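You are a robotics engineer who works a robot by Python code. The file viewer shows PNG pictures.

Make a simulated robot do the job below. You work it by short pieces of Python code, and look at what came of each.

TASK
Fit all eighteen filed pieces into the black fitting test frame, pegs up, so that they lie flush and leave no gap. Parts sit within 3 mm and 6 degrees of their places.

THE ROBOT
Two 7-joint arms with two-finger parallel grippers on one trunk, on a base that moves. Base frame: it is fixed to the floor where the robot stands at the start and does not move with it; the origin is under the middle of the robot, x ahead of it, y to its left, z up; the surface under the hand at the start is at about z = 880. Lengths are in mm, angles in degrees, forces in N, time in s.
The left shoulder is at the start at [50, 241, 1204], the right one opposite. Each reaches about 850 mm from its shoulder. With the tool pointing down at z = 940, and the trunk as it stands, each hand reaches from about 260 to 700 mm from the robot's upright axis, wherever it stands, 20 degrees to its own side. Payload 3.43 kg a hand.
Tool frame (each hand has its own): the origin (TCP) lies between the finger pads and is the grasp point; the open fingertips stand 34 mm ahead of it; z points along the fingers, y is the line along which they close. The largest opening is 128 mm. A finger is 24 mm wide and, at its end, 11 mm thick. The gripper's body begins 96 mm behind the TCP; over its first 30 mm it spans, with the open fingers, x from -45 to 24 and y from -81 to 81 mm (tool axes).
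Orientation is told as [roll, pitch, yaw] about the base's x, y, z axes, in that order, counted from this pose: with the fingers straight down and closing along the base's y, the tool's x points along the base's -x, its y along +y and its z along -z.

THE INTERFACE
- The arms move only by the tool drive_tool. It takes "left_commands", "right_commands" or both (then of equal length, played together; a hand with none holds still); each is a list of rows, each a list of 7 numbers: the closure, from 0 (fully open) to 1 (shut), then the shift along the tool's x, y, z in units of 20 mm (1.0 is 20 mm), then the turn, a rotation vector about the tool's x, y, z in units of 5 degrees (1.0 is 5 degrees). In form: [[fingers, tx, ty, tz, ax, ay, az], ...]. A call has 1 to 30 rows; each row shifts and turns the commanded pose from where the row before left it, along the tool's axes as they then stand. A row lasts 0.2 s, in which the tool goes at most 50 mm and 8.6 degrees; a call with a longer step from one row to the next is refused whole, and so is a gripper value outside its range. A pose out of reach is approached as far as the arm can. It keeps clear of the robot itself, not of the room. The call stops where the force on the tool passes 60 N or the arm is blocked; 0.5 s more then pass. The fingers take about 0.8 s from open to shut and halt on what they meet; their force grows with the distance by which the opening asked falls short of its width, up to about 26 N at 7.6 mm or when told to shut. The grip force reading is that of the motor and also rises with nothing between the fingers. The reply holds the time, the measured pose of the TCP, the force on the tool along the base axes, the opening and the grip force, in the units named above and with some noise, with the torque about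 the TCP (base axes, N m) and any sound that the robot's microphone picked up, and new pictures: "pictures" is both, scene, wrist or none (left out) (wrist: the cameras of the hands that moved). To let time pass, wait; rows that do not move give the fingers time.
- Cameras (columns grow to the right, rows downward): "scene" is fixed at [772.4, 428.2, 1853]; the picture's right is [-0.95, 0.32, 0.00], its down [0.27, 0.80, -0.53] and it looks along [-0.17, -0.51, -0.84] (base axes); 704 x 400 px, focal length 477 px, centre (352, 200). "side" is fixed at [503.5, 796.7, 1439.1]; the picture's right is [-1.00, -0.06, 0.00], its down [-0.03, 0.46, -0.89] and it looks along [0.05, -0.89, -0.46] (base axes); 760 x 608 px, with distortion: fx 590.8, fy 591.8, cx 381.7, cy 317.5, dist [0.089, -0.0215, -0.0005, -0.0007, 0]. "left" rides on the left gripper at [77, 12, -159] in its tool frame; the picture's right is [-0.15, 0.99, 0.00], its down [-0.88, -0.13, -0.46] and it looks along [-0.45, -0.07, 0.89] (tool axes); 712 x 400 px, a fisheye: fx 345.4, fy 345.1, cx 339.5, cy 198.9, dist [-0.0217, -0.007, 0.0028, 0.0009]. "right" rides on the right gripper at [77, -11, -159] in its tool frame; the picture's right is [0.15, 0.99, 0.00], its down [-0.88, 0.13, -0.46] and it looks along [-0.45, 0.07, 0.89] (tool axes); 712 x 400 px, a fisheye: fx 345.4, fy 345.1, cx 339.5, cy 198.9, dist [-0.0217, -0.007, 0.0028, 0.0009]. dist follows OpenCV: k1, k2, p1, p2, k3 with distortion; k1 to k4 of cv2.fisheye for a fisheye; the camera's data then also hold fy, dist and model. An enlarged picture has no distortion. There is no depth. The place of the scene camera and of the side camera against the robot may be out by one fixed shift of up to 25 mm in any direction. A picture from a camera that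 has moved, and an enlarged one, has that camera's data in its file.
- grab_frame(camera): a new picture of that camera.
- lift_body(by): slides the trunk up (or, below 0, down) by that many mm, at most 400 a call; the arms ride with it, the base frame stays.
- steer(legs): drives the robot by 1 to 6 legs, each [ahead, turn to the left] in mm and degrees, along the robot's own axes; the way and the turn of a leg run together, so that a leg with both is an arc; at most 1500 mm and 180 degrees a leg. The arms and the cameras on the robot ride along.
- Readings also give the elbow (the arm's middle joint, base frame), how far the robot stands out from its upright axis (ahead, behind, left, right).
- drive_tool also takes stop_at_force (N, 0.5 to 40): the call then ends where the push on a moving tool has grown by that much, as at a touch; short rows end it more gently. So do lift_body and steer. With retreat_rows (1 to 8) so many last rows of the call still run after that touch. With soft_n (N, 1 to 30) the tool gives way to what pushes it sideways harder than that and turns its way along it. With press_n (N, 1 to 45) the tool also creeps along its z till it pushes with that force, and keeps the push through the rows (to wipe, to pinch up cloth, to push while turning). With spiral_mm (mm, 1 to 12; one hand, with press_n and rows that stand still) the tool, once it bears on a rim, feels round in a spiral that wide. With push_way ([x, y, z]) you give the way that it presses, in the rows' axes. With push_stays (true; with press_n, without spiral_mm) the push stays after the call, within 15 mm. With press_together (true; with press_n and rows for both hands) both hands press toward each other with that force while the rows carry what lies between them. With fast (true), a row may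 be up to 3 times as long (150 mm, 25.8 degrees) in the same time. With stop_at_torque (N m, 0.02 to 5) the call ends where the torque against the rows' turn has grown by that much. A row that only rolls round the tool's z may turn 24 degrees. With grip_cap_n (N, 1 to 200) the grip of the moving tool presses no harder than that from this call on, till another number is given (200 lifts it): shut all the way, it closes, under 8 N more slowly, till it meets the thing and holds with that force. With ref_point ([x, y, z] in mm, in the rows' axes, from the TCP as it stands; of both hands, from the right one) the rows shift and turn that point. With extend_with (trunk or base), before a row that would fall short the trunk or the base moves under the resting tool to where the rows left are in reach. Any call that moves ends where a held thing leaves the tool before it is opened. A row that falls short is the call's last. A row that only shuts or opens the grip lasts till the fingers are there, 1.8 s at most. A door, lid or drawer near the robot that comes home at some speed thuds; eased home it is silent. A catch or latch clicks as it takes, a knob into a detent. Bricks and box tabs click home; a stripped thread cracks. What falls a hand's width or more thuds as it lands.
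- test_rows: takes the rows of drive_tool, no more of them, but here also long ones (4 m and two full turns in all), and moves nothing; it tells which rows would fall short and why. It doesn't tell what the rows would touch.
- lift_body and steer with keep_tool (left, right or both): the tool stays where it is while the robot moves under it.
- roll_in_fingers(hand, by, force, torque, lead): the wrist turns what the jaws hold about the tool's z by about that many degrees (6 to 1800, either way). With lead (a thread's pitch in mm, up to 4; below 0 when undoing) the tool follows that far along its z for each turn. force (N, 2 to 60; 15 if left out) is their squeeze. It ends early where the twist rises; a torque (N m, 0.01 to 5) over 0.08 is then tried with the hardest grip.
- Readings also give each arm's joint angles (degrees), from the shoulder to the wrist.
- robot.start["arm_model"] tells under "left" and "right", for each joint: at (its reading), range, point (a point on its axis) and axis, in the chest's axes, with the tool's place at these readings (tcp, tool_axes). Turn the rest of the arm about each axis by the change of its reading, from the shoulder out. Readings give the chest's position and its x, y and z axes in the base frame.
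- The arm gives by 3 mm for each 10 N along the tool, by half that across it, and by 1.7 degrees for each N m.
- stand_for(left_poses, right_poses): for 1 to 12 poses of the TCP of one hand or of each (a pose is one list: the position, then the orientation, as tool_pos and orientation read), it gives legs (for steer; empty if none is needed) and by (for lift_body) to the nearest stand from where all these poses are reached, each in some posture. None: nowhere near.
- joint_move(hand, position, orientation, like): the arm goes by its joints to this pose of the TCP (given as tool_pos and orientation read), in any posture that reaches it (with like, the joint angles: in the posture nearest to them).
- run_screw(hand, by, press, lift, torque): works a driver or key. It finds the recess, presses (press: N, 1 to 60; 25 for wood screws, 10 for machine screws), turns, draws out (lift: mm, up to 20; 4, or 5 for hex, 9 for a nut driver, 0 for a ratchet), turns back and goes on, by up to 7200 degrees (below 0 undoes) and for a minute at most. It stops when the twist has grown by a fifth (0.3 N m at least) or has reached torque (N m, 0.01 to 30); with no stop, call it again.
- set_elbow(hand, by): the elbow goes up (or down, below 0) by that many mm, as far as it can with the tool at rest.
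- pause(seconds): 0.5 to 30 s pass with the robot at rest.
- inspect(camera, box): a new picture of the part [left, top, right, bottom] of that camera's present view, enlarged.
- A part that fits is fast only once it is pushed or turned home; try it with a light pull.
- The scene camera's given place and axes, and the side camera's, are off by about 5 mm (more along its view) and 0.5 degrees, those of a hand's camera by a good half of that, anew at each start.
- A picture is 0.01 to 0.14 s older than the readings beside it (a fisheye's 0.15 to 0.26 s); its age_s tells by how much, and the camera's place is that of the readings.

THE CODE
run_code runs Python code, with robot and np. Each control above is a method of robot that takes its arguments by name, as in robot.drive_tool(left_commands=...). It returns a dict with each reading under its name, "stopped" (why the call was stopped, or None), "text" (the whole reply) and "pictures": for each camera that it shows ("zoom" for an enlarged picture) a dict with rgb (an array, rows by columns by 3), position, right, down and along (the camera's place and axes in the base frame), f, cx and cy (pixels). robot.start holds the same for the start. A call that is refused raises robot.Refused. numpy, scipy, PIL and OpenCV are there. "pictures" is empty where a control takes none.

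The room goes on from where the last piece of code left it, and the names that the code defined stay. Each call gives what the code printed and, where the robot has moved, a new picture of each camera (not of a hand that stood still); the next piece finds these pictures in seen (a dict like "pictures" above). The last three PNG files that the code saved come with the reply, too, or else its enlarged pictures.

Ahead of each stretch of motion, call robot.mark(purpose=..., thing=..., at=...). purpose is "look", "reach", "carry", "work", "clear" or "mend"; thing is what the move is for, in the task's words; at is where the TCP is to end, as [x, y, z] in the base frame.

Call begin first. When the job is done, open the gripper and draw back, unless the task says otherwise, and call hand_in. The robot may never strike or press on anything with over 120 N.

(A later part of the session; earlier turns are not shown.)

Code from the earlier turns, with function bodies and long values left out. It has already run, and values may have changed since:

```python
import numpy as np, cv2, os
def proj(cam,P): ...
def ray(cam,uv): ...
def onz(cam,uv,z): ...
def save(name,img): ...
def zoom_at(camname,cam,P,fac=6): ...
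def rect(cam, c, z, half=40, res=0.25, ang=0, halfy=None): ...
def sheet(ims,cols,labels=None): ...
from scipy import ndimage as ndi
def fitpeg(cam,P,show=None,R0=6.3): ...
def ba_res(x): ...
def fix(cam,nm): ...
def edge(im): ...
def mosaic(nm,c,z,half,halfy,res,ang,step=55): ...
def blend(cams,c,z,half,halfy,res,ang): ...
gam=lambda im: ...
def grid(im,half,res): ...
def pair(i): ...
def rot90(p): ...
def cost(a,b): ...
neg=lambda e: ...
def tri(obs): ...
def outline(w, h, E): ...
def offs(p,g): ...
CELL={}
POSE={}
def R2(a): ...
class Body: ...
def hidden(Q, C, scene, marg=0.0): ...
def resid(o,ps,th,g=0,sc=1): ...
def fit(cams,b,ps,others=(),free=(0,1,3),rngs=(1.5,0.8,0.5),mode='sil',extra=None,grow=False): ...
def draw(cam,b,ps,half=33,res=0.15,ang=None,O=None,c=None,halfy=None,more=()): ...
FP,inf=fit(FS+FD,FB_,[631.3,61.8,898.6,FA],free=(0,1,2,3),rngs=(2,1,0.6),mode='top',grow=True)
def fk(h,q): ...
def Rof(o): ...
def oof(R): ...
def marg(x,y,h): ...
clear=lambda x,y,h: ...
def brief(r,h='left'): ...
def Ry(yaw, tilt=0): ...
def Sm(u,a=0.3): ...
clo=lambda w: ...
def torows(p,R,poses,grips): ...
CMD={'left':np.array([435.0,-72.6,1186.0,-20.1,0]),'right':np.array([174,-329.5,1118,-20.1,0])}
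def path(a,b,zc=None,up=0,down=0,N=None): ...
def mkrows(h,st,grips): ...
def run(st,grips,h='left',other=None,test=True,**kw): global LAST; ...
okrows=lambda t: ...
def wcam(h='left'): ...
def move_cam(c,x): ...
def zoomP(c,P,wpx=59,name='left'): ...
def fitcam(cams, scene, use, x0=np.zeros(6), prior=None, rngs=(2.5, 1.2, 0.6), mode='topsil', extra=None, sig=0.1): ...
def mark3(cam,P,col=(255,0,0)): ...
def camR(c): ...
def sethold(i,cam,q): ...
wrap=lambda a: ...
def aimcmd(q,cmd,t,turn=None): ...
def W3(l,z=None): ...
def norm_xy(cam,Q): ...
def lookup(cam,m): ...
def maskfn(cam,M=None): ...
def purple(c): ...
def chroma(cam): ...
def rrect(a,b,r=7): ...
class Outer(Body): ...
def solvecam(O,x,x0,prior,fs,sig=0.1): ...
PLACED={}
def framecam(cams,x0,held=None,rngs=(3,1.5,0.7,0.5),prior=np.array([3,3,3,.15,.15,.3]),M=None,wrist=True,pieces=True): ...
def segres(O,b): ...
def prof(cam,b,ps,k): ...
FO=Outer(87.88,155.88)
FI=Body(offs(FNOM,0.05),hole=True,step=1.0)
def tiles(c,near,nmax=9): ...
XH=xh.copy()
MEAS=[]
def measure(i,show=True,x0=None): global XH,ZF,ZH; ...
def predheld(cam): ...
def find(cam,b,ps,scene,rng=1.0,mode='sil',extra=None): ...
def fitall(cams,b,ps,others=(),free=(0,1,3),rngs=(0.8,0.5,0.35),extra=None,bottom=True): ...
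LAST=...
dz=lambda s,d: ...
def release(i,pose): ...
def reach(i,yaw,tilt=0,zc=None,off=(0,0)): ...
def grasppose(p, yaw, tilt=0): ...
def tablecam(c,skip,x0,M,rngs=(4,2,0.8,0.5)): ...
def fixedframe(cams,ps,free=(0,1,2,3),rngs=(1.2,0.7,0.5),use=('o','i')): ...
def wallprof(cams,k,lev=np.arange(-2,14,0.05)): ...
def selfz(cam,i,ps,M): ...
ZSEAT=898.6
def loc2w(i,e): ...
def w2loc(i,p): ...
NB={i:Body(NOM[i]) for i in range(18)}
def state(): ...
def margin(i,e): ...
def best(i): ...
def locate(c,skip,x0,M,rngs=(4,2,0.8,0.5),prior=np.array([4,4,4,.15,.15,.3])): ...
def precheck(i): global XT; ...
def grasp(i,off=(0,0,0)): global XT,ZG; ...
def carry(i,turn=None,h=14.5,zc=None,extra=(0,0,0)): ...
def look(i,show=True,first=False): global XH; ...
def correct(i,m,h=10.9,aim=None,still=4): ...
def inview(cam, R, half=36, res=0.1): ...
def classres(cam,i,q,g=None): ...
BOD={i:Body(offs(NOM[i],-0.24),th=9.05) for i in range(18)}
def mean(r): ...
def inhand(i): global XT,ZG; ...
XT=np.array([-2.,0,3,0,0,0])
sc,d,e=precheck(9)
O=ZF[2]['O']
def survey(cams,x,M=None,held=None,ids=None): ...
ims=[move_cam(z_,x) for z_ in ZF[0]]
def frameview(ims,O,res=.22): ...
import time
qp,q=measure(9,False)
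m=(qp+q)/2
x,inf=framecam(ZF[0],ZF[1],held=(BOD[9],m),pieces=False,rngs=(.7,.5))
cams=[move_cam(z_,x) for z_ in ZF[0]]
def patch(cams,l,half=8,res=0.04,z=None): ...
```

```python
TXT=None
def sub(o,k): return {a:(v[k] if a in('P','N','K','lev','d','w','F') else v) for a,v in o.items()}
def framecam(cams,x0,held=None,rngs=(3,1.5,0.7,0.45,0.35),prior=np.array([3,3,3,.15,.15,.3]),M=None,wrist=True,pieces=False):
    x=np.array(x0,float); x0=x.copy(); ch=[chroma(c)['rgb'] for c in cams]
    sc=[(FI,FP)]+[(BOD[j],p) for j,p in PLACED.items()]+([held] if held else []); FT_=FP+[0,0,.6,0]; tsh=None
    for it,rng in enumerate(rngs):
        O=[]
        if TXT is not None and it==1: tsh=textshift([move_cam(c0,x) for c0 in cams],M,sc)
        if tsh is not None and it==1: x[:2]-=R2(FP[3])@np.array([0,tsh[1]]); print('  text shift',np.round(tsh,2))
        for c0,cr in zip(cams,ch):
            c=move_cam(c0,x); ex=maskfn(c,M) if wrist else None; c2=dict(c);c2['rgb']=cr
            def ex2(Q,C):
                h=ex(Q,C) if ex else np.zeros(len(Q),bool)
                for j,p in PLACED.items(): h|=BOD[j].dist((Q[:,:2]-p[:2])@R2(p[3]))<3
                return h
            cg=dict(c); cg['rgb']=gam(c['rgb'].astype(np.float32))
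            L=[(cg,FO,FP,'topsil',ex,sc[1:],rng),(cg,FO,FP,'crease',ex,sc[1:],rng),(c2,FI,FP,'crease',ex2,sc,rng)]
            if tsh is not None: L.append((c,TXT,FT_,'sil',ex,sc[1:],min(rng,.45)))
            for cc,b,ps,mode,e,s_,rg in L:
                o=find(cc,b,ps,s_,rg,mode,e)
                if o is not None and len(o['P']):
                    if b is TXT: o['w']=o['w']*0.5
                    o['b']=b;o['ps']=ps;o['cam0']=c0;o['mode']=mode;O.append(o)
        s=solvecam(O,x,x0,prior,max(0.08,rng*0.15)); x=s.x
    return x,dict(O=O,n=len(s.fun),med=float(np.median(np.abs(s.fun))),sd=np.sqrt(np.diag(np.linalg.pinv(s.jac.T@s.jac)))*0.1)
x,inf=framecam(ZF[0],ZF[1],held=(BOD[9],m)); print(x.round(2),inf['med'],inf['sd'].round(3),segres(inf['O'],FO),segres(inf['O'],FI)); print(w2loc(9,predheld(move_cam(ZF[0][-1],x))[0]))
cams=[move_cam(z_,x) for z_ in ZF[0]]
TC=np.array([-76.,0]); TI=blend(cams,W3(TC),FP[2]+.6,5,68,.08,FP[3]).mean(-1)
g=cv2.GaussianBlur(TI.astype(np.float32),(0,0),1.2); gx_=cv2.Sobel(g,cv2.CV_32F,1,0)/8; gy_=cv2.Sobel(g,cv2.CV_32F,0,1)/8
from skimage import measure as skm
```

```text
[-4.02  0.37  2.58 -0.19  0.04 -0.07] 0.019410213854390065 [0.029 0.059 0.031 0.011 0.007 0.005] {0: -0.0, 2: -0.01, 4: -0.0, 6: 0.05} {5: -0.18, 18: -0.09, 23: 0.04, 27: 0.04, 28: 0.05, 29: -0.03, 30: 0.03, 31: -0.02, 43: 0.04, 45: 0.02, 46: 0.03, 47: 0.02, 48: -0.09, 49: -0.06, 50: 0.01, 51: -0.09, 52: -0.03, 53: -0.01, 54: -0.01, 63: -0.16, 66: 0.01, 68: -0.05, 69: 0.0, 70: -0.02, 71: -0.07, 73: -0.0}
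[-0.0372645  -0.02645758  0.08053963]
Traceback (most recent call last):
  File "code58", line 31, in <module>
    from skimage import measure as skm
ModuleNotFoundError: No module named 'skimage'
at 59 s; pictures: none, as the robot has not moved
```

```python
thr=(np.percentile(g,97)+np.median(g))/2; cs,_=cv2.findContours((g>thr).astype(np.uint8),cv2.RETR_LIST,cv2.CHAIN_APPROX_NONE)
Pn=np.vstack([c_[::9,0] for c_ in cs if len(c_)>20]).astype(float); G=np.c_[gx_[Pn[:,1].astype(int),Pn[:,0].astype(int)],gy_[Pn[:,1].astype(int),Pn[:,0].astype(int)]]
n_=-G/np.linalg.norm(G,axis=1)[:,None]; k=np.abs(n_).max(1)>0.97; Pn,n_=Pn[k],n_[k]
class Mark: pass
T_=Mark(); T_.P=np.c_[TC[0]+5-(Pn[:,1]+.5)*.08,68-(Pn[:,0]+.5)*.08]; T_.N=np.c_[-n_[:,1],-n_[:,0]]; T_.K=np.arange(len(Pn)); T_.th=0.; T_.hole=False
FT_=FP+[0,0,.6,0]; acc=np.zeros(len(Pn));cnt=np.zeros(len(Pn))
for c_ in cams:
    o=find(c_,T_,FT_,[],0.35,'sil',maskfn(c_))
    if o is not None: np.add.at(acc,o['K'],resid(o,FT_,0)); np.add.at(cnt,o['K'],1)
k=cnt>0; T_.P=(T_.P+T_.N*(acc/np.maximum(cnt,1))[:,None])[k]; T_.N=T_.N[k]; T_.K=np.zeros(k.sum(),int); print(len(T_.P))
def textshift(cams,M,sc):
    best=None; tot=0;n=0; sx=np.arange(-.6,.61,.15); sy=np.arange(-2.5,2.51,.1); S=np.zeros((len(sx),len(sy)))
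    for c_ in cams:
        Q=np.c_[T_.P@R2(FP[3]).T+FP[:2],np.full(len(T_.P),FP[2]+.6)]; uv=proj(c_,Q)
        ok=((uv>40)&(uv<672)).all(1)&~maskfn(c_,M)(Q,c_['position'])&~hidden(Q,c_['position'],sc[1:])
        if ok.sum()<15: continue
        gi=c_['rgb'].astype(np.float32).mean(-1); n+=ok.sum()
        L=T_.P[ok][None,None]+np.stack(np.meshgrid(sx,sy,indexing='ij'),-1)[:,:,None]
        for sg in(-1,1):
            Wp=(L+sg*0.25*T_.N[ok])@R2(FP[3]).T+FP[:2]; u=proj(c_,np.concatenate([Wp,np.full(Wp.shape[:-1]+(1,),FP[2]+.6)],-1))
            S+=-sg*ndi.map_coordinates(gi,[u[...,1],u[...,0]],order=1).sum(-1)
    if n<40: return None
    a,b=np.unravel_index(S.argmax(),S.shape); return (sx[a],sy[b],S.max()/n) if S.max()/n>40 else None
TXT=T_
def freeedges(j,also=()):
    import copy; b=copy.copy(BOD[j]); Wl=b.P+b.N*1.2+CELL[j]; k=np.ones(len(Wl),bool)
    for o in list(PLACED)+list(also):
        if o!=j: k&=NB[o].dist(Wl-CELL[o])>0.3
    b.P,b.N,b.K=b.P[k],b.N[k],b.K[k]; return b
def survey(cams,x,M=None,held=None,ids=None,update=True):
    for j,p in list(PLACED.items()):
        if ids is not None and j not in ids: continue
        cc=[move_cam(c_,x) for c_ in cams]; cc=[c_ for c_ in cc if (np.abs(proj(c_,p[:3])-356)<480).all()]
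        b=freeedges(j)
        if not cc or len(b.P)<10 or np.linalg.norm(p[:2]-cc[0]['position'][:2])>190: continue
        oth=[(BOD[k],pp) for k,pp in PLACED.items() if k!=j and np.linalg.norm(pp[:2]-p[:2])<75]+([held] if held else [])
        try: q,i2=fitall(cc,b,p,oth,rngs=(.8,.5,.3),extra=lambda c_:maskfn(c_,M),bottom=False)
        except Exception as ex: continue
        good=i2['n']>40 and i2['med']<0.09 and (i2['sd']<[.06,.06,.15]).all()
        print('   piece',j,'was',w2loc(j,p).round(2),'seen',w2loc(j,q).round(2),i2['n'],round(i2['med'],3),i2['sd'].round(2),'*' if good else '')
        if good and update: PLACED[j]=q
def look(i,show=True,first=False,sv=True):
    global XH
    if first: XH=XT.copy()
    qp,q=measure(i,show); m=(qp+q)/2 if np.abs(q-qp)[[0,1,3]].max()<0.35 else q
    if first and sv:
        near=[j for j in PLACED if np.linalg.norm(PLACED[j][:2]-m[:2])<110]; c=wcam()
        ex=[zoomP(c,PLACED[j][:3],50) for j in near if 20<proj(c,PLACED[j][:3])[1]<250]
        survey(ZF[0]+ex,ZF[1],held=(BOD[i],m))
    e=w2loc(i,m); print(' now',e.round(2),'h',round(m[2]-ZSEAT,2),'best',best(i).round(2),'margin',margin(i,e)); return m
XT=x.copy(); m=look(9,first=True)
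def insert(i,m,d=(0,0),stop=4):
    a=CMD['left'].copy(); H=m[2]-ZSEAT+0.35; dd=np.r_[R2(FP[3])@np.array(d),0,0,0]
    zz=[0.7,1.7]; 
    while zz[-1]<H-2.6: zz.append(min(zz[-1]+2.0,H-1.4))
    zz+=[H-0.5,H]+[H]*3
    r=run([dz(a,-z_)+dd*min(1,(k+1)/2) for k,z_ in enumerate(zz)],1.0,test=False,stop_at_force=stop); print(mean(r))
    if r['stopped']: print(r['text'][:300])
    return r
if min(margin(9,w2loc(9,m)).values())>0.15:
    r=insert(9,m); m=look(9)
```

```text
460
  text shift [ 0.0000e+00 -1.0000e-01  1.9335e+02]
 cam [-4.04  0.38  2.57 -0.19  0.04 -0.07] n 1648 med 0.007 sd [0.03 0.03 0.02]
 err pred [-0.04 -0.03 11.22  0.08] tilt 0.41 | fit [-0.16 -0.07 11.22  0.02] 98 0.03 [0.02 0.03 0.08]
   piece 11 was [-0.2   0.39  0.1 ] seen [-0.25  0.38 -0.22] 17 0.013 [0.06 0.04 0.21] 
   piece 13 was [-0.15 -0.32  0.09] seen [-0.19 -0.11 -0.34] 348 0.047 [0.01 0.02 0.03] *
 now [-0.1  -0.05  0.05] h 11.22 best [0.07 0.04 0.1 ] margin {-1: 0.29, 11: 0.41}
cmd [606.08 142.16 936.26   6.9    0.  ]
t 61.8 stop None pos [606.5, 142.7, 935.3] ori [-0.2, -0.2, 6.8] F [-0.4, 0.2, -1.0] T [-0.01, -0.03, -0.02] open 11.7 25.9 q [104.5, 50.4, -118.0, 83.7, 101.2, -74.4, 56.5] chest [-0.0, -0.0, 1202.8]
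left_mean force: [-0.42, -0.12, -1.08]
  text shift [  0.   -0.2 197. ]
 cam [-3.27 -0.03  2.87 -0.2  -0.1  -0.12] n 1770 med 0.009 sd [0.03 0.02 0.02]
 err pred [0.31 0.31 0.04 0.09] tilt 0.43 | fit [0.34 0.28 0.04 0.08] 98 0.045 [0.03 0.02 0.06]
 now [0.32 0.29 0.09] h 0.04 best [0.07 0.04 0.1 ] margin {-1: 0.05, 11: 0.27}
at 62 s; pictures: scene, left, side, m.png
```

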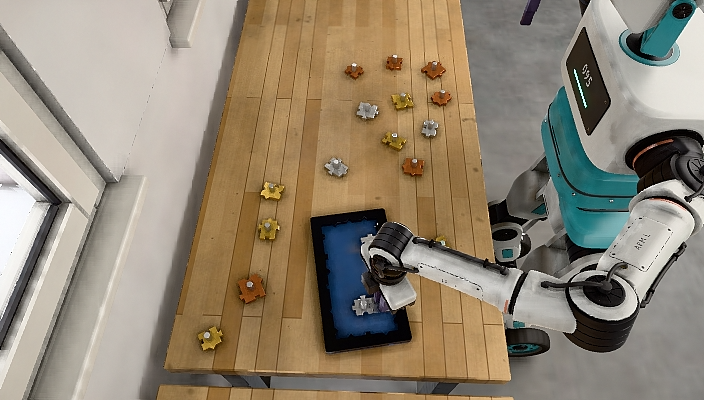

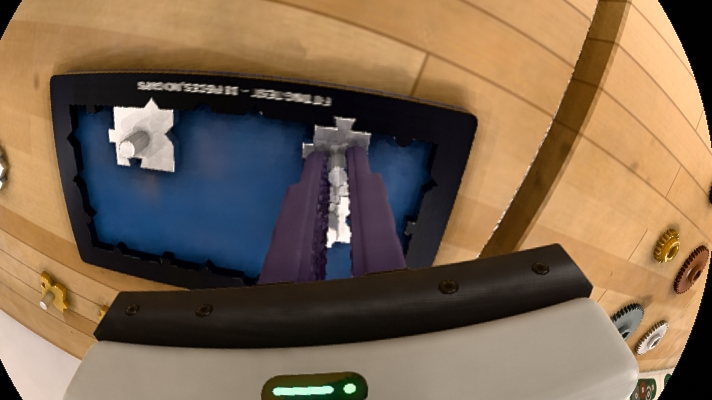

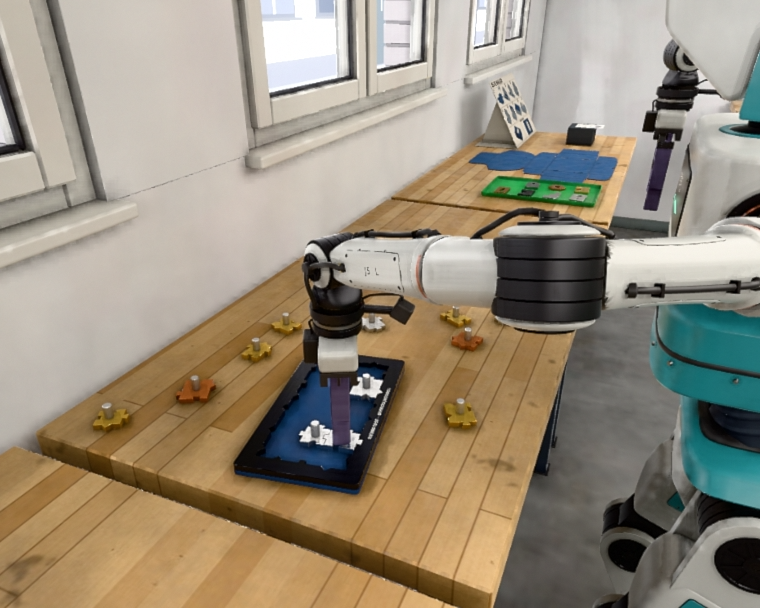

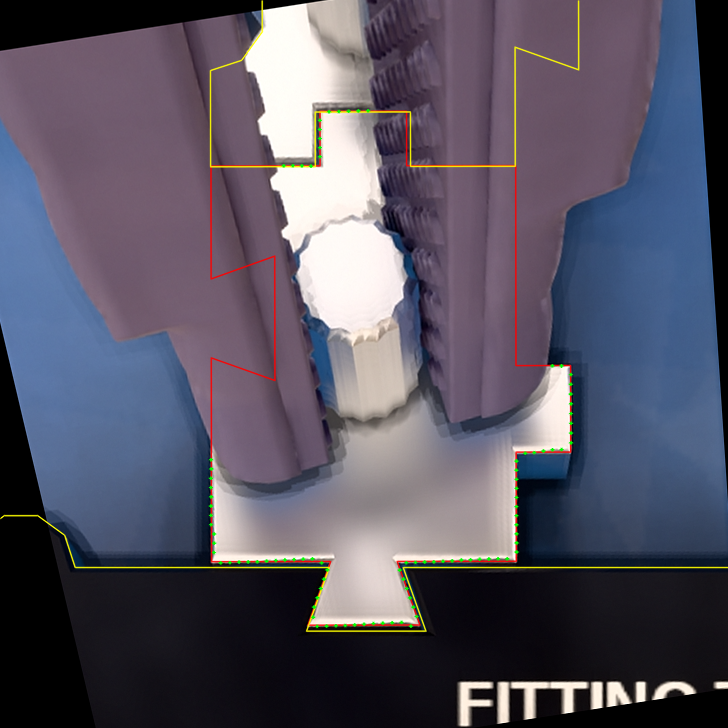

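```python
def grasp(i,off=(0,0,0)):
    a=CMD['left']; g=grasppose(POSE[i],a[3],a[4]); g[:3]+=off
    f=lambda u,v:a+(g-a)*[u,u,v,1,1]
    r=run([f(.7,.2),f(1,.65),f(1,.95),g,g,g,g],[clo(30)]*4+[0.87,1.0,1.0],test=False)
    return inhand(i)
def fetch(i,yaw,turn,tilt=0,h=13.5):
    global XT,e,m
    r=reach(i,yaw,tilt)
    if r is None: return
    XT=np.array([-2.,0,3,-.05,0,0]); sc,d,e=precheck(i)
    if sc<45 or np.abs(d[:2]).max()>4 or abs(d[3])>2: print('CHECK'); return
    grasp(i,off=(-e[0],-e[1],-2.3))
    if not 10<LAST['left_opening']<14: print('GRIP?'); return
    r=carry(i,turn=turn,h=h)
    if r: m=look(i,first=True); return m
r=release(9,m)
fetch(8,5,-71)
```

```text
cmd [606.08 142.16 968.26   6.9    0.  ]
t 63.5 stop None pos [606.4, 141.8, 967.9] ori [-0.2, -0.2, 6.8] F [-0.1, 0.1, -0.5] T [0.0, 0.02, -0.03] open 19.9 0.0 q [107.3, 50.9, -116.2, 84.1, 102.2, -78.5, 56.5] chest [-0.0, -0.0, 1202.8]
cmd [ 401.   -171.09  957.      5.      0.  ]
t 66.7 stop None pos [400.5, -172.0, 957.4] ori [0.0, 0.1, 5.2] F [0.6, -0.2, 0.4] T [0.01, -0.02, 0.01] open 30.2 0.0 q [104.3, 5.9, -109.5, 87.6, 105.7, -73.2, 102.4] chest [-0.9, 0.1, 1205.5]
 pre: score 106 n 128 med 0.048 shift [ 1.58 -0.77  0.   -0.07] tcp-cmd [-2.97 -2.52  3.9 ]
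cmd [ 403.96 -168.57  925.7     5.      0.  ]
t 68.8 stop None pos [405.0, -168.4, 925.3] ori [0.1, 0.1, 5.3] F [-0.8, -0.4, 0.8] T [0.0, 0.01, 0.02] open 12.0 26.1 q [102.1, 5.4, -112.6, 87.0, 104.1, -69.8, 102.1] chest [-0.8, 0.2, 1203.4]
 cam [-3.47  0.9   4.08 -0.18  0.05 -0.15] [6, 7, 4, 12, 5] 0 n 942 med 0.065 sd [0.03 0.03 0.02]
 in hand [-0.08  0.76 -0.01 -0.19] n 167 med 0.018 [0.03 0.01 0.1  0.04] | top only [-0.02  0.71 -0.08 -0.26] 0.031 0.15
 used dz -0.01 tool coords [ 1.28  0.67 38.49]
cmd [571.72 -37.52 947.21 -65.77   0.  ]
t 72.5 stop None pos [572.6, -37.0, 946.8] ori [0.0, -0.1, -65.6] F [-0.5, 0.4, -1.1] T [0.0, 0.01, 0.01] open 12.0 26.4 q [97.4, 27.0, -106.4, 75.8, 99.8, -78.9, 1.6] chest [-0.6, -0.3, 1204.8]
  text shift [-1.5000e-01  0.0000e+00  1.8859e+02]
 cam [-1.89 -0.48  2.72 -0.07 -0.12 -0.03] n 1127 med 0.034 sd [0.09 0.05 0.06]
 err pred [-1.28  0.62 13.08  0.19] tilt 0.35 | fit [-1.25  0.81 13.08  0.12] 121 0.048 [0.02 0.03 0.07]
   piece 13 was [-0.19 -0.11 -0.34] seen [-0.21 -0.14 -0.29] 480 0.027 [0.01 0.01 0.03] *
 now [-1.26  0.72  0.16] h 13.08 best [0.07 0.09 0.13] margin {-1: -0.93, 13: -0.23}
at 73 s; pictures: scene, left, side, p.png, g.png, m.png
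```

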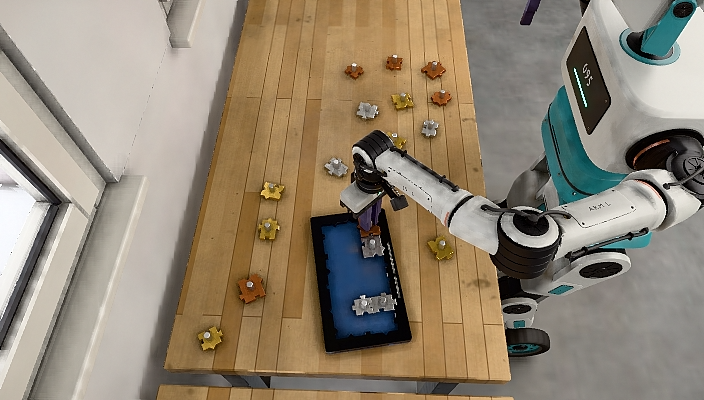

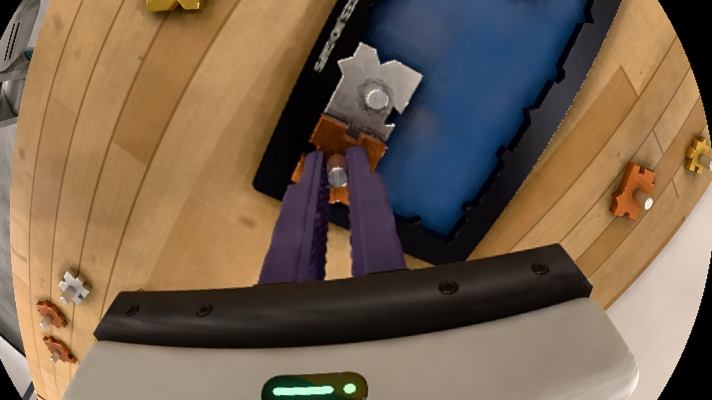

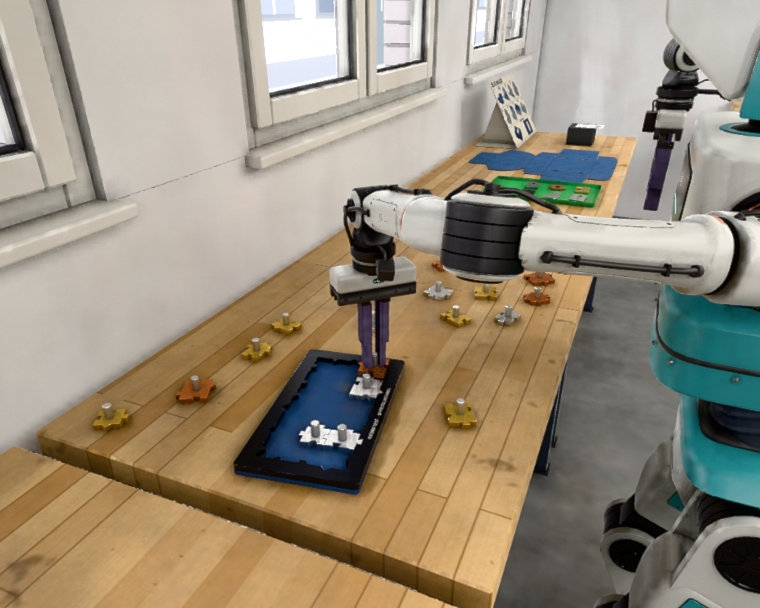

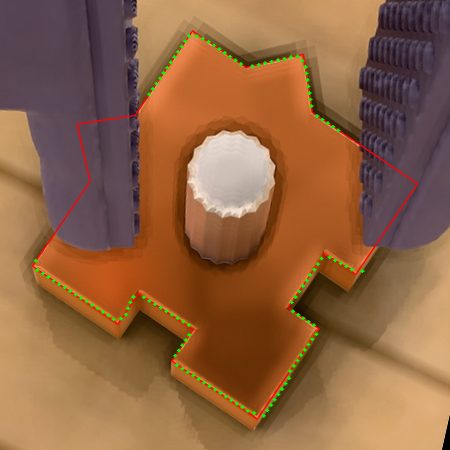

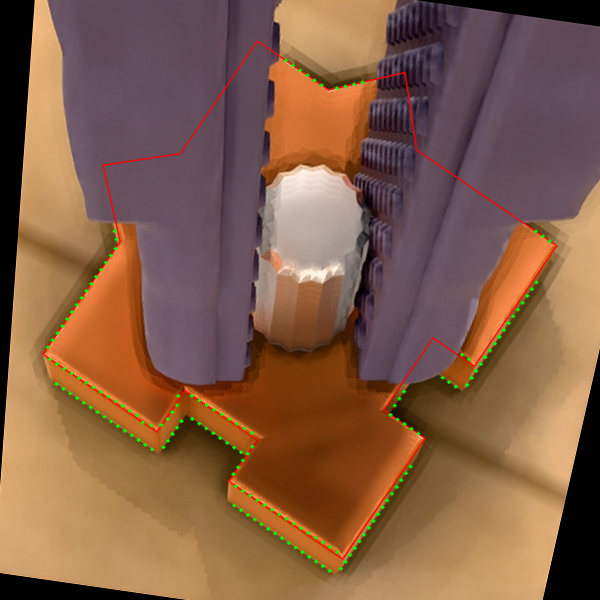

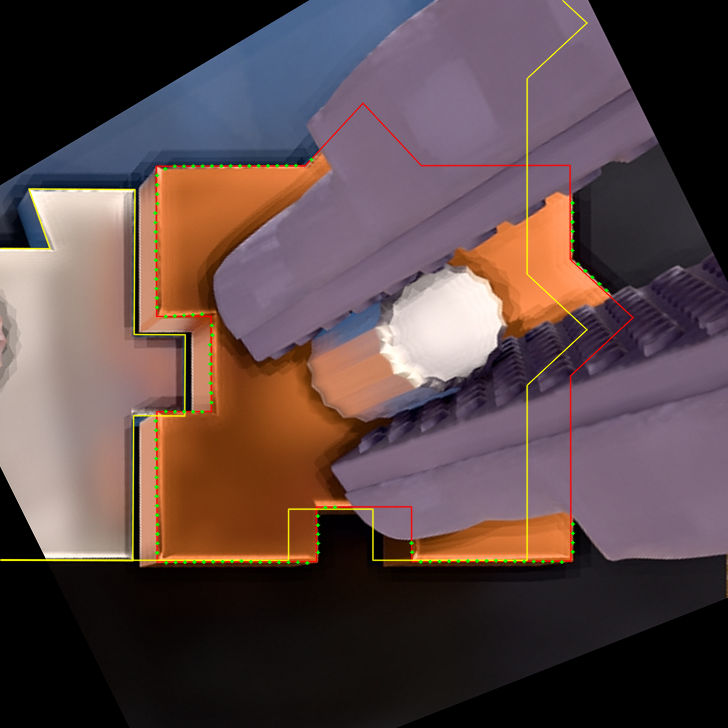

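```python
HIST=[]
def step(i,m,aim=None,h=10.8,gain=1.0):
    e0=w2loc(i,m); aim=best(i) if aim is None else np.array(aim,float); a2=e0+(aim-e0)*gain
    correct(i,m,h=h,aim=a2); m2=look(i); HIST.append((i,e0,a2,w2loc(i,m2))); print(' asked',(a2-e0).round(2),'got',(w2loc(i,m2)-e0).round(2)); return m2
mm=lambda i,m:min(margin(i,w2loc(i,m)).values())
m=step(8,m,aim=[-0.05,0.05,0.05])
if mm(8,m)>0.12: r=insert(8,m); m=look(8)
```

```text
cmd [572.8  -38.4  944.92 -65.88   0.  ]
t 74.2 stop None pos [573.0, -38.9, 944.6] ori [0.0, -0.1, -65.6] F [0.0, 0.0, -1.9] T [0.01, 0.01, 0.04] open 12.0 25.9 q [97.1, 26.7, -106.4, 75.3, 99.7, -78.7, 1.5] chest [-0.6, -0.3, 1204.8]
  text shift [-1.5000e-01  0.0000e+00  1.9275e+02]
 cam [-2.27 -0.42  2.54  0.03 -0.17 -0.04] n 1112 med 0.035 sd [0.08 0.06 0.06]
 err pred [-0.43 -0.65 10.76  0.2 ] tilt 0.41 | fit [-0.39 -0.45 10.76  0.14] 121 0.063 [0.03 0.03 0.08]
 now [-0.41 -0.55  0.17] h 10.76 best [0.07 0.09 0.13] margin {-1: -0.23, 13: 0.65}
 asked [ 1.21 -0.67 -0.11] got [ 0.85 -1.26  0.01]
at 74 s; pictures: scene, side, m.png
```

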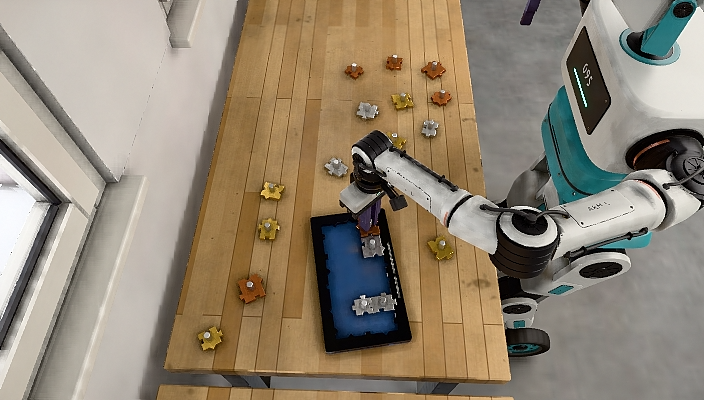

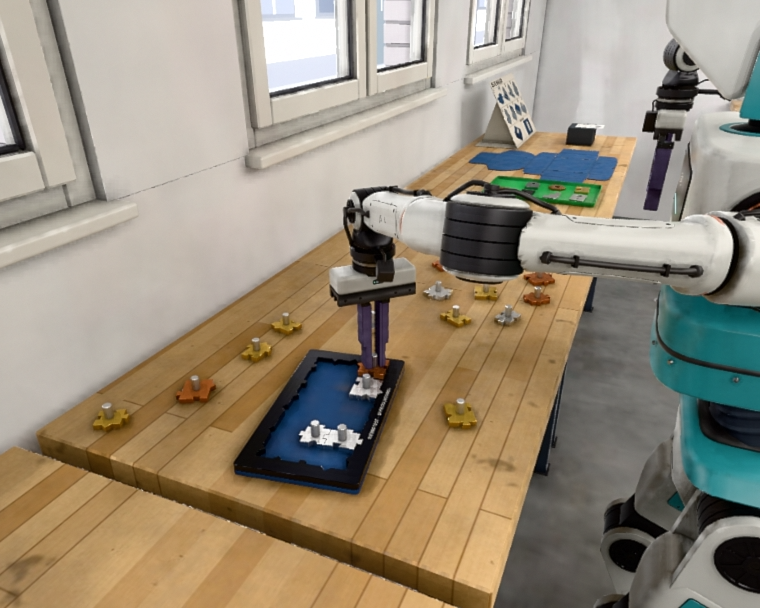

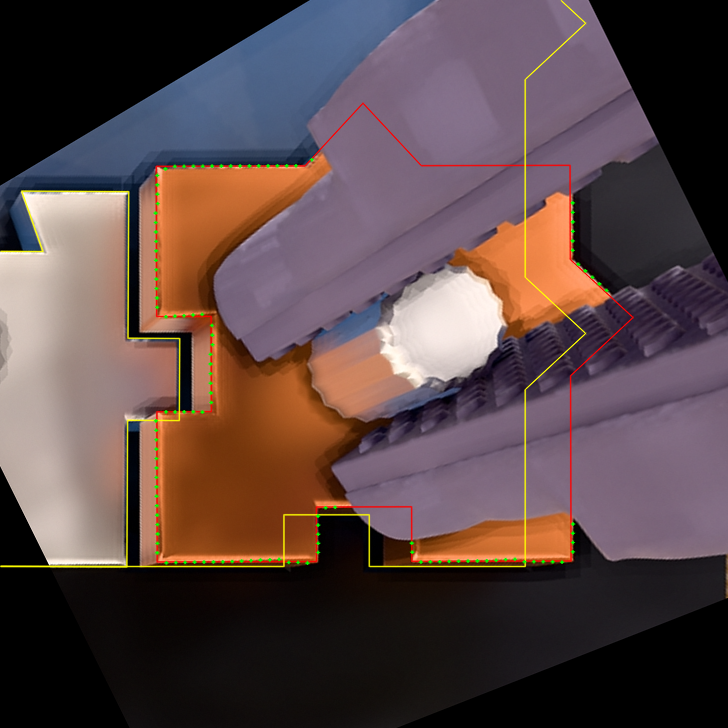

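```python
def slidein(i,m,aim=None,pre=1.6,over=0.3):
    a=CMD['left'].copy(); e0=w2loc(i,m); aim=best(i) if aim is None else np.array(aim,float); d=(aim-e0)[:2]; L=np.linalg.norm(d); gap=m[2]-ZSEAT-10
    D=lambda u:np.r_[R2(FP[3])@(d*u),0,(aim[2]-e0[2])*min(u,1),0]; uo=1+over/max(L,.3)
    seq=[(gap*.7+.2,0),(gap+pre*.55,.25),(gap+pre*.8,.6),(gap+pre,1),(gap+pre,uo),(gap+pre+.3,1)]; seq+=[seq[-1]]*3
    r=run([dz(a,-z_)+D(u) for z_,u in seq],1.0,test=False); print(mean(r)); return look(i)
m=slidein(8,m)
```

```text
cmd [573.38 -37.86 942.26 -65.91   0.  ]
t 76.1 stop None pos [574.6, -36.9, 942.4] ori [-0.2, -0.2, -65.9] F [0.2, -1.1, -0.6] T [-0.04, 0.03, -0.02] open 12.0 25.9 q [98.2, 26.5, -108.2, 75.1, 101.1, -77.9, 0.5] chest [-0.1, -1.9, 1200.9]
left_mean force: [-0.41, -0.67, -0.36]
  text shift [-1.5000e-01 -1.0000e-01  1.9557e+02]
 cam [-3.31  0.99  1.61  0.03 -0.15 -0.06] n 1209 med 0.033 sd [0.08 0.05 0.06]
 err pred [ 0.72  0.61  8.88 -0.22] tilt 0.37 | fit [ 0.82  0.8   8.88 -0.13] 120 0.075 [0.03 0.03 0.09]
 now [ 0.77  0.7  -0.17] h 8.88 best [0.07 0.09 0.13] margin {-1: -0.37, 13: -0.38}
at 76 s; pictures: scene, side, m.png
```

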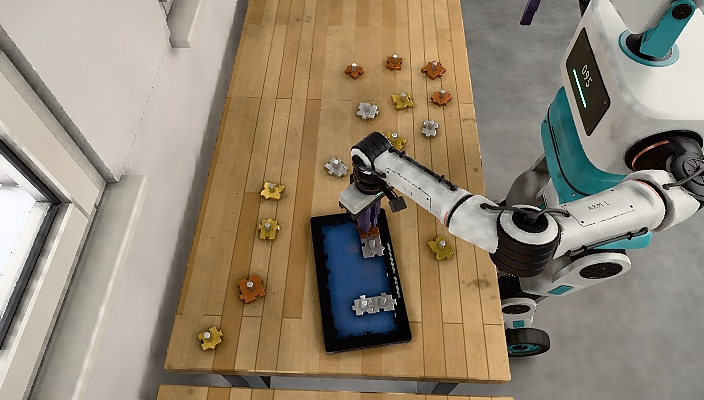

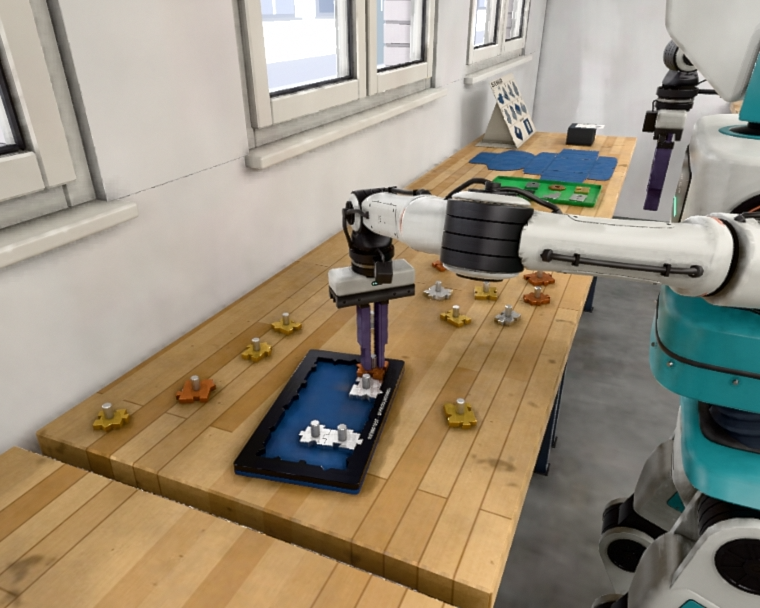

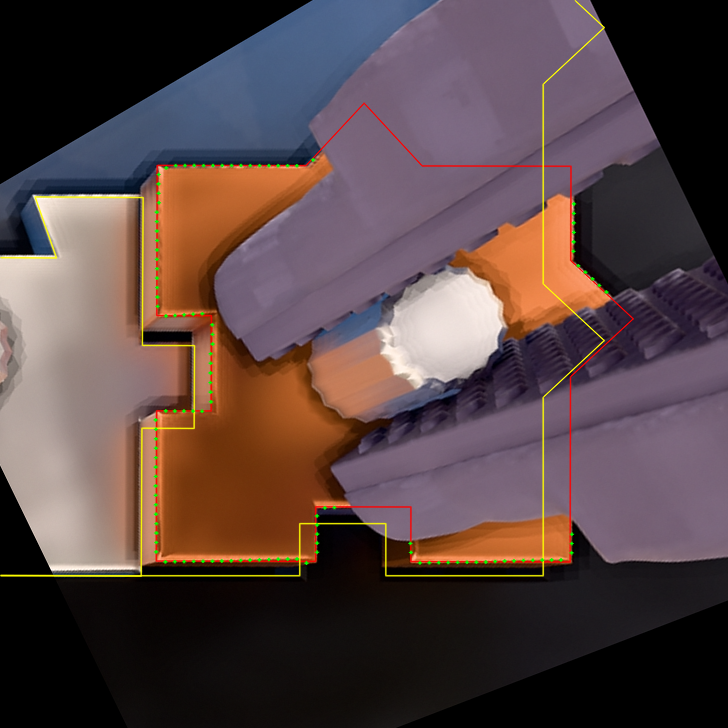

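```python
r=insert(8,m,d=(-0.45,-0.45)); m=look(8); survey(ZF[0],ZF[1],held=(BOD[8],m))
```

```text
cmd [572.86 -38.22 933.03 -65.91   0.  ]
t 78.3 stop None pos [573.7, -38.0, 933.1] ori [-0.1, -0.1, -65.9] F [-0.4, -0.3, -0.9] T [0.05, 0.03, -0.03] open 12.0 25.8 q [97.3, 26.3, -108.3, 74.9, 100.5, -77.1, 0.7] chest [0.0, -1.9, 1200.9]
left_mean force: [0.09, -0.3, -0.78]
  text shift [-1.500e-01 -4.000e-01  1.875e+02]
 cam [-2.22  0.34  2.61  0.03 -0.05  0.04] n 1102 med 0.035 sd [0.08 0.05 0.05]
 err pred [ 0.35  0.21 -0.22 -0.24] tilt 0.3 | fit [ 0.51  0.65 -0.22  0.14] 114 0.046 [0.03 0.02 0.07]
 now [0.51 0.65 0.14] h -0.22 best [0.07 0.09 0.13] margin {-1: -0.21, 13: -0.15}
   piece 13 was [-0.21 -0.14 -0.29] seen [0.17 0.04 0.14] 323 0.067 [0.01 0.02 0.04] *
at 78 s; pictures: scene, left, side, m.png
```

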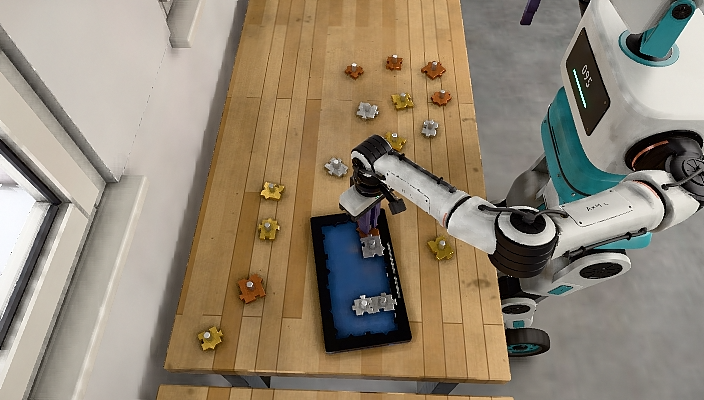

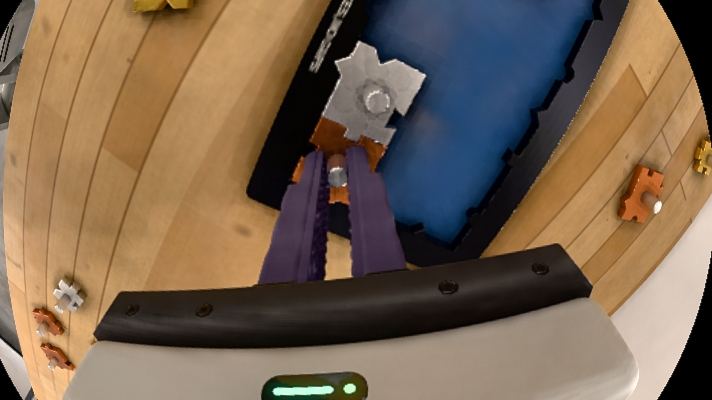

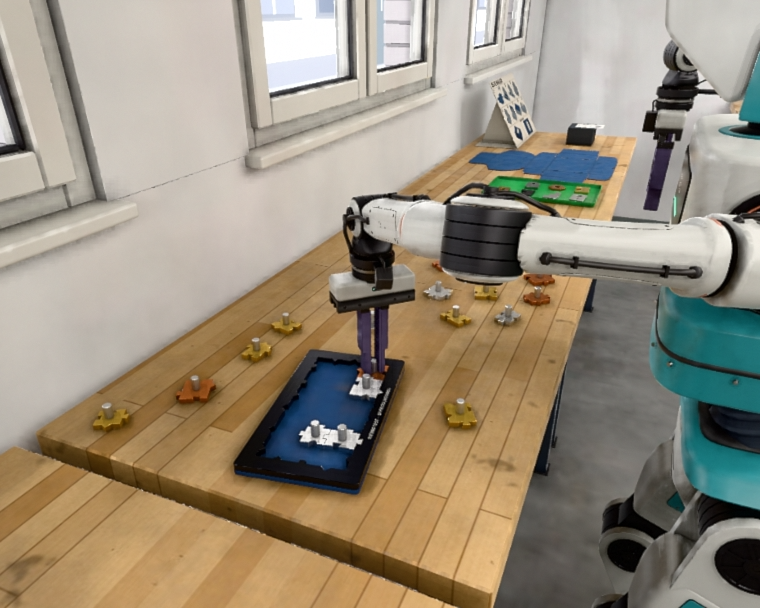

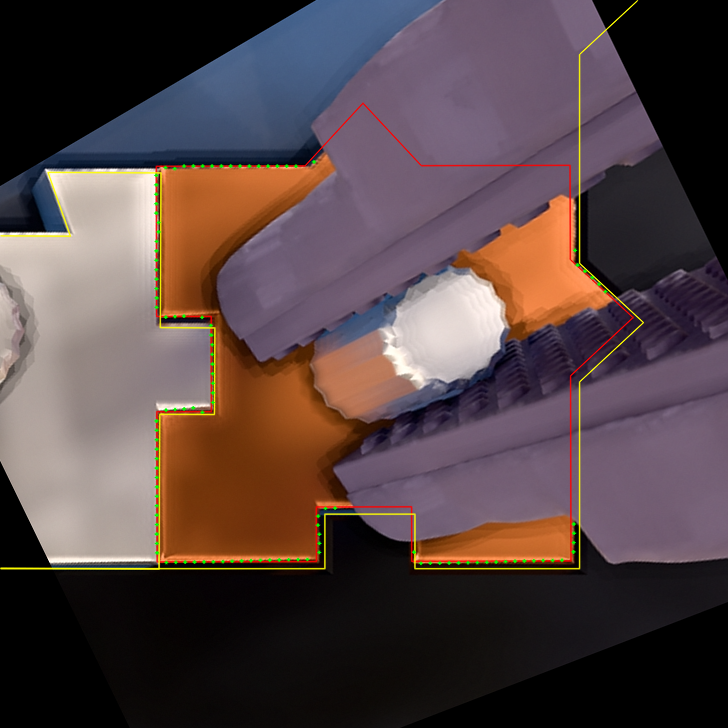

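```python
def look(i,show=True,first=False,sv=True):
    global XH
    if first: XH=XT.copy()
    qp,q=measure(i,show); df=np.abs(q-qp)[[0,1,3]].max()
    m=qp.copy() if qp[2]-ZSEAT<6 else (0.6*qp+0.4*q if df<0.4 else q)
    if df>=0.4: print(' (fit and hold differ by %.2f)'%df)
    if first and sv:
        near=[j for j in PLACED if np.linalg.norm(PLACED[j][:2]-m[:2])<110]; c=wcam()
        ex=[zoomP(c,PLACED[j][:3],50) for j in near if 20<proj(c,PLACED[j][:3])[1]<250]
        survey(ZF[0]+ex,ZF[1],held=(BOD[i],m))
    e=w2loc(i,m); print(' now',e.round(2),'h',round(m[2]-ZSEAT,2),'best',best(i).round(2),'margin',margin(i,e)); return m
np.set_printoptions(suppress=True)
r=release(8,MEAS[-1][2])
fetch(12,-64,72)
```

```text
cmd [572.86 -38.22 965.03 -65.91   0.  ]
t 79.7 stop None pos [574.1, -38.1, 966.6] ori [-0.1, -0.2, -65.9] F [0.3, 0.3, 0.3] T [-0.04, 0.01, 0.06] open 20.0 0.0 q [99.8, 26.9, -106.5, 75.4, 101.6, -80.5, 0.6] chest [-0.2, -1.8, 1200.9]
cmd [430.25  56.78 957.   -64.     0.  ]
t 82.3 stop None pos [430.2, 56.5, 956.6] ori [0.0, -0.2, -64.0] F [-0.7, 1.0, -0.4] T [0.0, 0.01, -0.03] open 33.2 0.0 q [106.4, 49.9, -111.5, 120.7, 94.6, -76.9, 24.4] chest [0.2, -0.9, 1204.3]
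 pre: score 149 n 156 med 0.05 shift [ 0.6  -0.86  0.   -0.01] tcp-cmd [-3.36 -0.57  3.7 ]
cmd [433.6   57.34 925.7  -64.     0.  ]
t 84.8 stop None pos [434.1, 57.3, 924.4] ori [0.0, -0.2, -64.0] F [0.0, 0.1, 0.4] T [-0.01, -0.04, 0.0] open 12.2 25.9 q [102.4, 49.4, -113.2, 119.4, 90.3, -74.0, 24.5] chest [0.2, -1.0, 1204.3]
 cam [-1.6  -0.49  2.9  -0.11  0.   -0.01] [] 4 n 431 med 0.052 sd [0.06 0.14 0.09]
 in hand [ 0.94  0.48 -0.11  0.25] n 145 med 0.017 [0.02 0.04 0.14 0.04] | top only [ 0.95  0.45 -0.17  0.25] 0.028 0.16
 used dz -0.1 tool coords [ 0.72  0.12 37.8 ]
cmd [692.66 163.96 947.3    7.48   0.  ]
t 88.5 stop None pos [691.9, 165.4, 947.1] ori [-0.3, 0.1, 7.4] F [-1.6, 0.2, -1.7] T [-0.02, 0.0, -0.02] open 12.2 25.6 q [97.9, 39.9, -112.4, 52.2, 105.8, -80.2, 37.3] chest [0.3, 1.3, 1201.8]
 cam [-3.73  0.68  2.74 -0.04 -0.12  0.02] n 1518 med 0.063 sd [0.05 0.05 0.04]
 err pred [-1.64 -0.42 14.    0.15] tilt 0.35 | fit [-1.71 -0.45 14.    0.16] 108 0.032 [0.02 0.02 0.06]
   piece 11 was [-0.2   0.39  0.1 ] seen [ 0.17 -0.05  0.53] 166 0.026 [0.01 0.02 0.05] *
   piece 13 was [0.17 0.04 0.14] seen [ 0.13 -0.17  0.23] 227 0.05 [0.01 0.02 0.05] *
   piece 9 was [0.32 0.29 0.09] seen [-0.79  0.5  -2.77] 38 0.076 [0.12 0.14 0.45] 
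 now [-1.67 -0.43  0.15] h 14.0 best [-0.18 -0.23  0.17] margin {-1: -0.57}
at 89 s; pictures: scene, left, side, p.png, g.png, m.png
```

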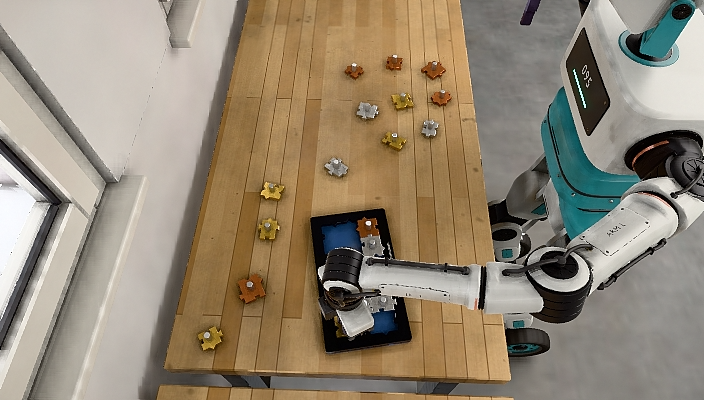

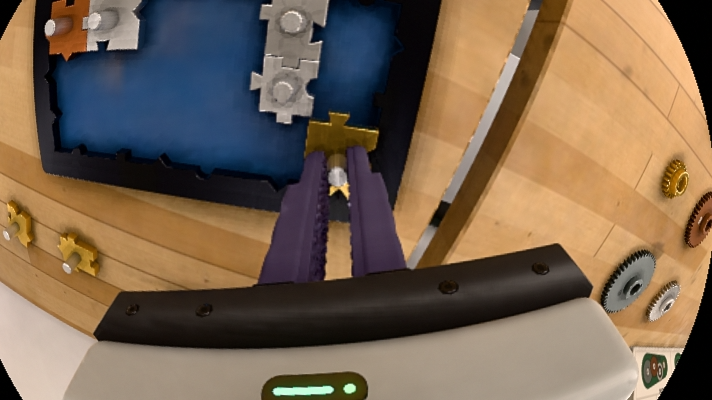

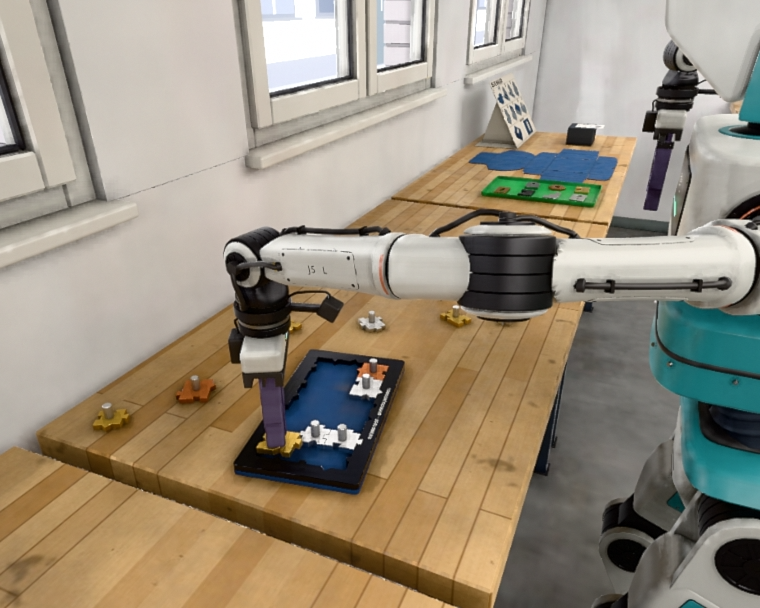

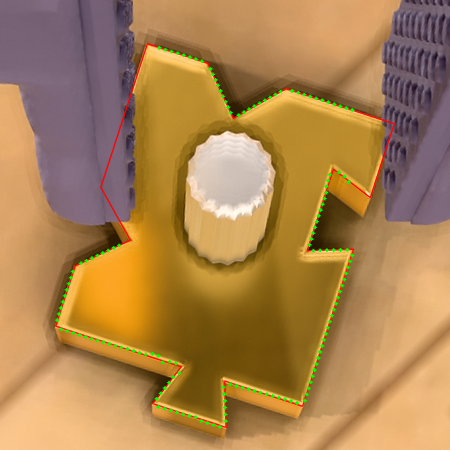

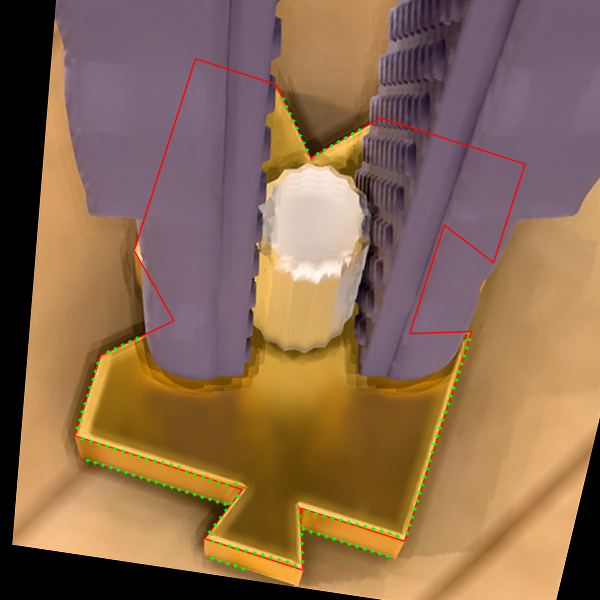

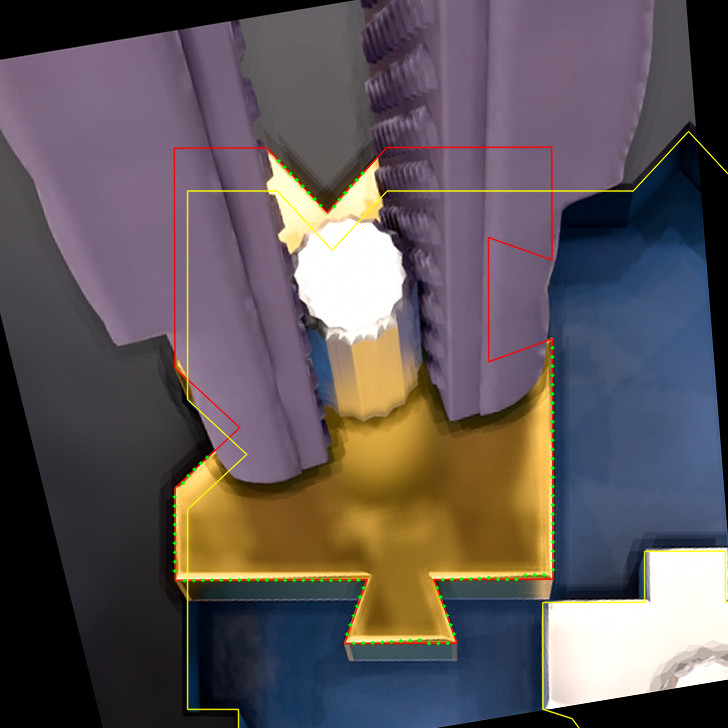

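```python
O=ZF[2]['O']; print('outer',segres(O,FO)); print('inner',segres(O,FI))
save('b.png',frameview([move_cam(z_,ZF[1]) for z_ in ZF[0]],O))
```

```text
outer {0: -0.1, 2: -0.04, 6: 0.05}
inner {0: -0.35, 4: -0.26, 30: 0.11, 31: 0.12, 32: 0.13, 33: 0.03, 34: 0.04, 35: 0.0, 36: 0.09, 37: -0.04, 40: -0.04, 41: 0.05, 42: -0.02, 43: -0.06, 45: -0.14, 46: -0.08, 47: -0.09, 49: -0.05, 50: -0.07, 51: -0.13, 52: -0.03, 53: -0.01, 54: -0.09, 56: -0.03, 57: -0.08, 58: 0.04, 59: 0.04, 66: -0.16, 68: -0.15, 69: 0.07, 70: -0.04, 71: 0.09, 72: -0.12, 73: 0.16}
at 89 s; pictures: b.png
```

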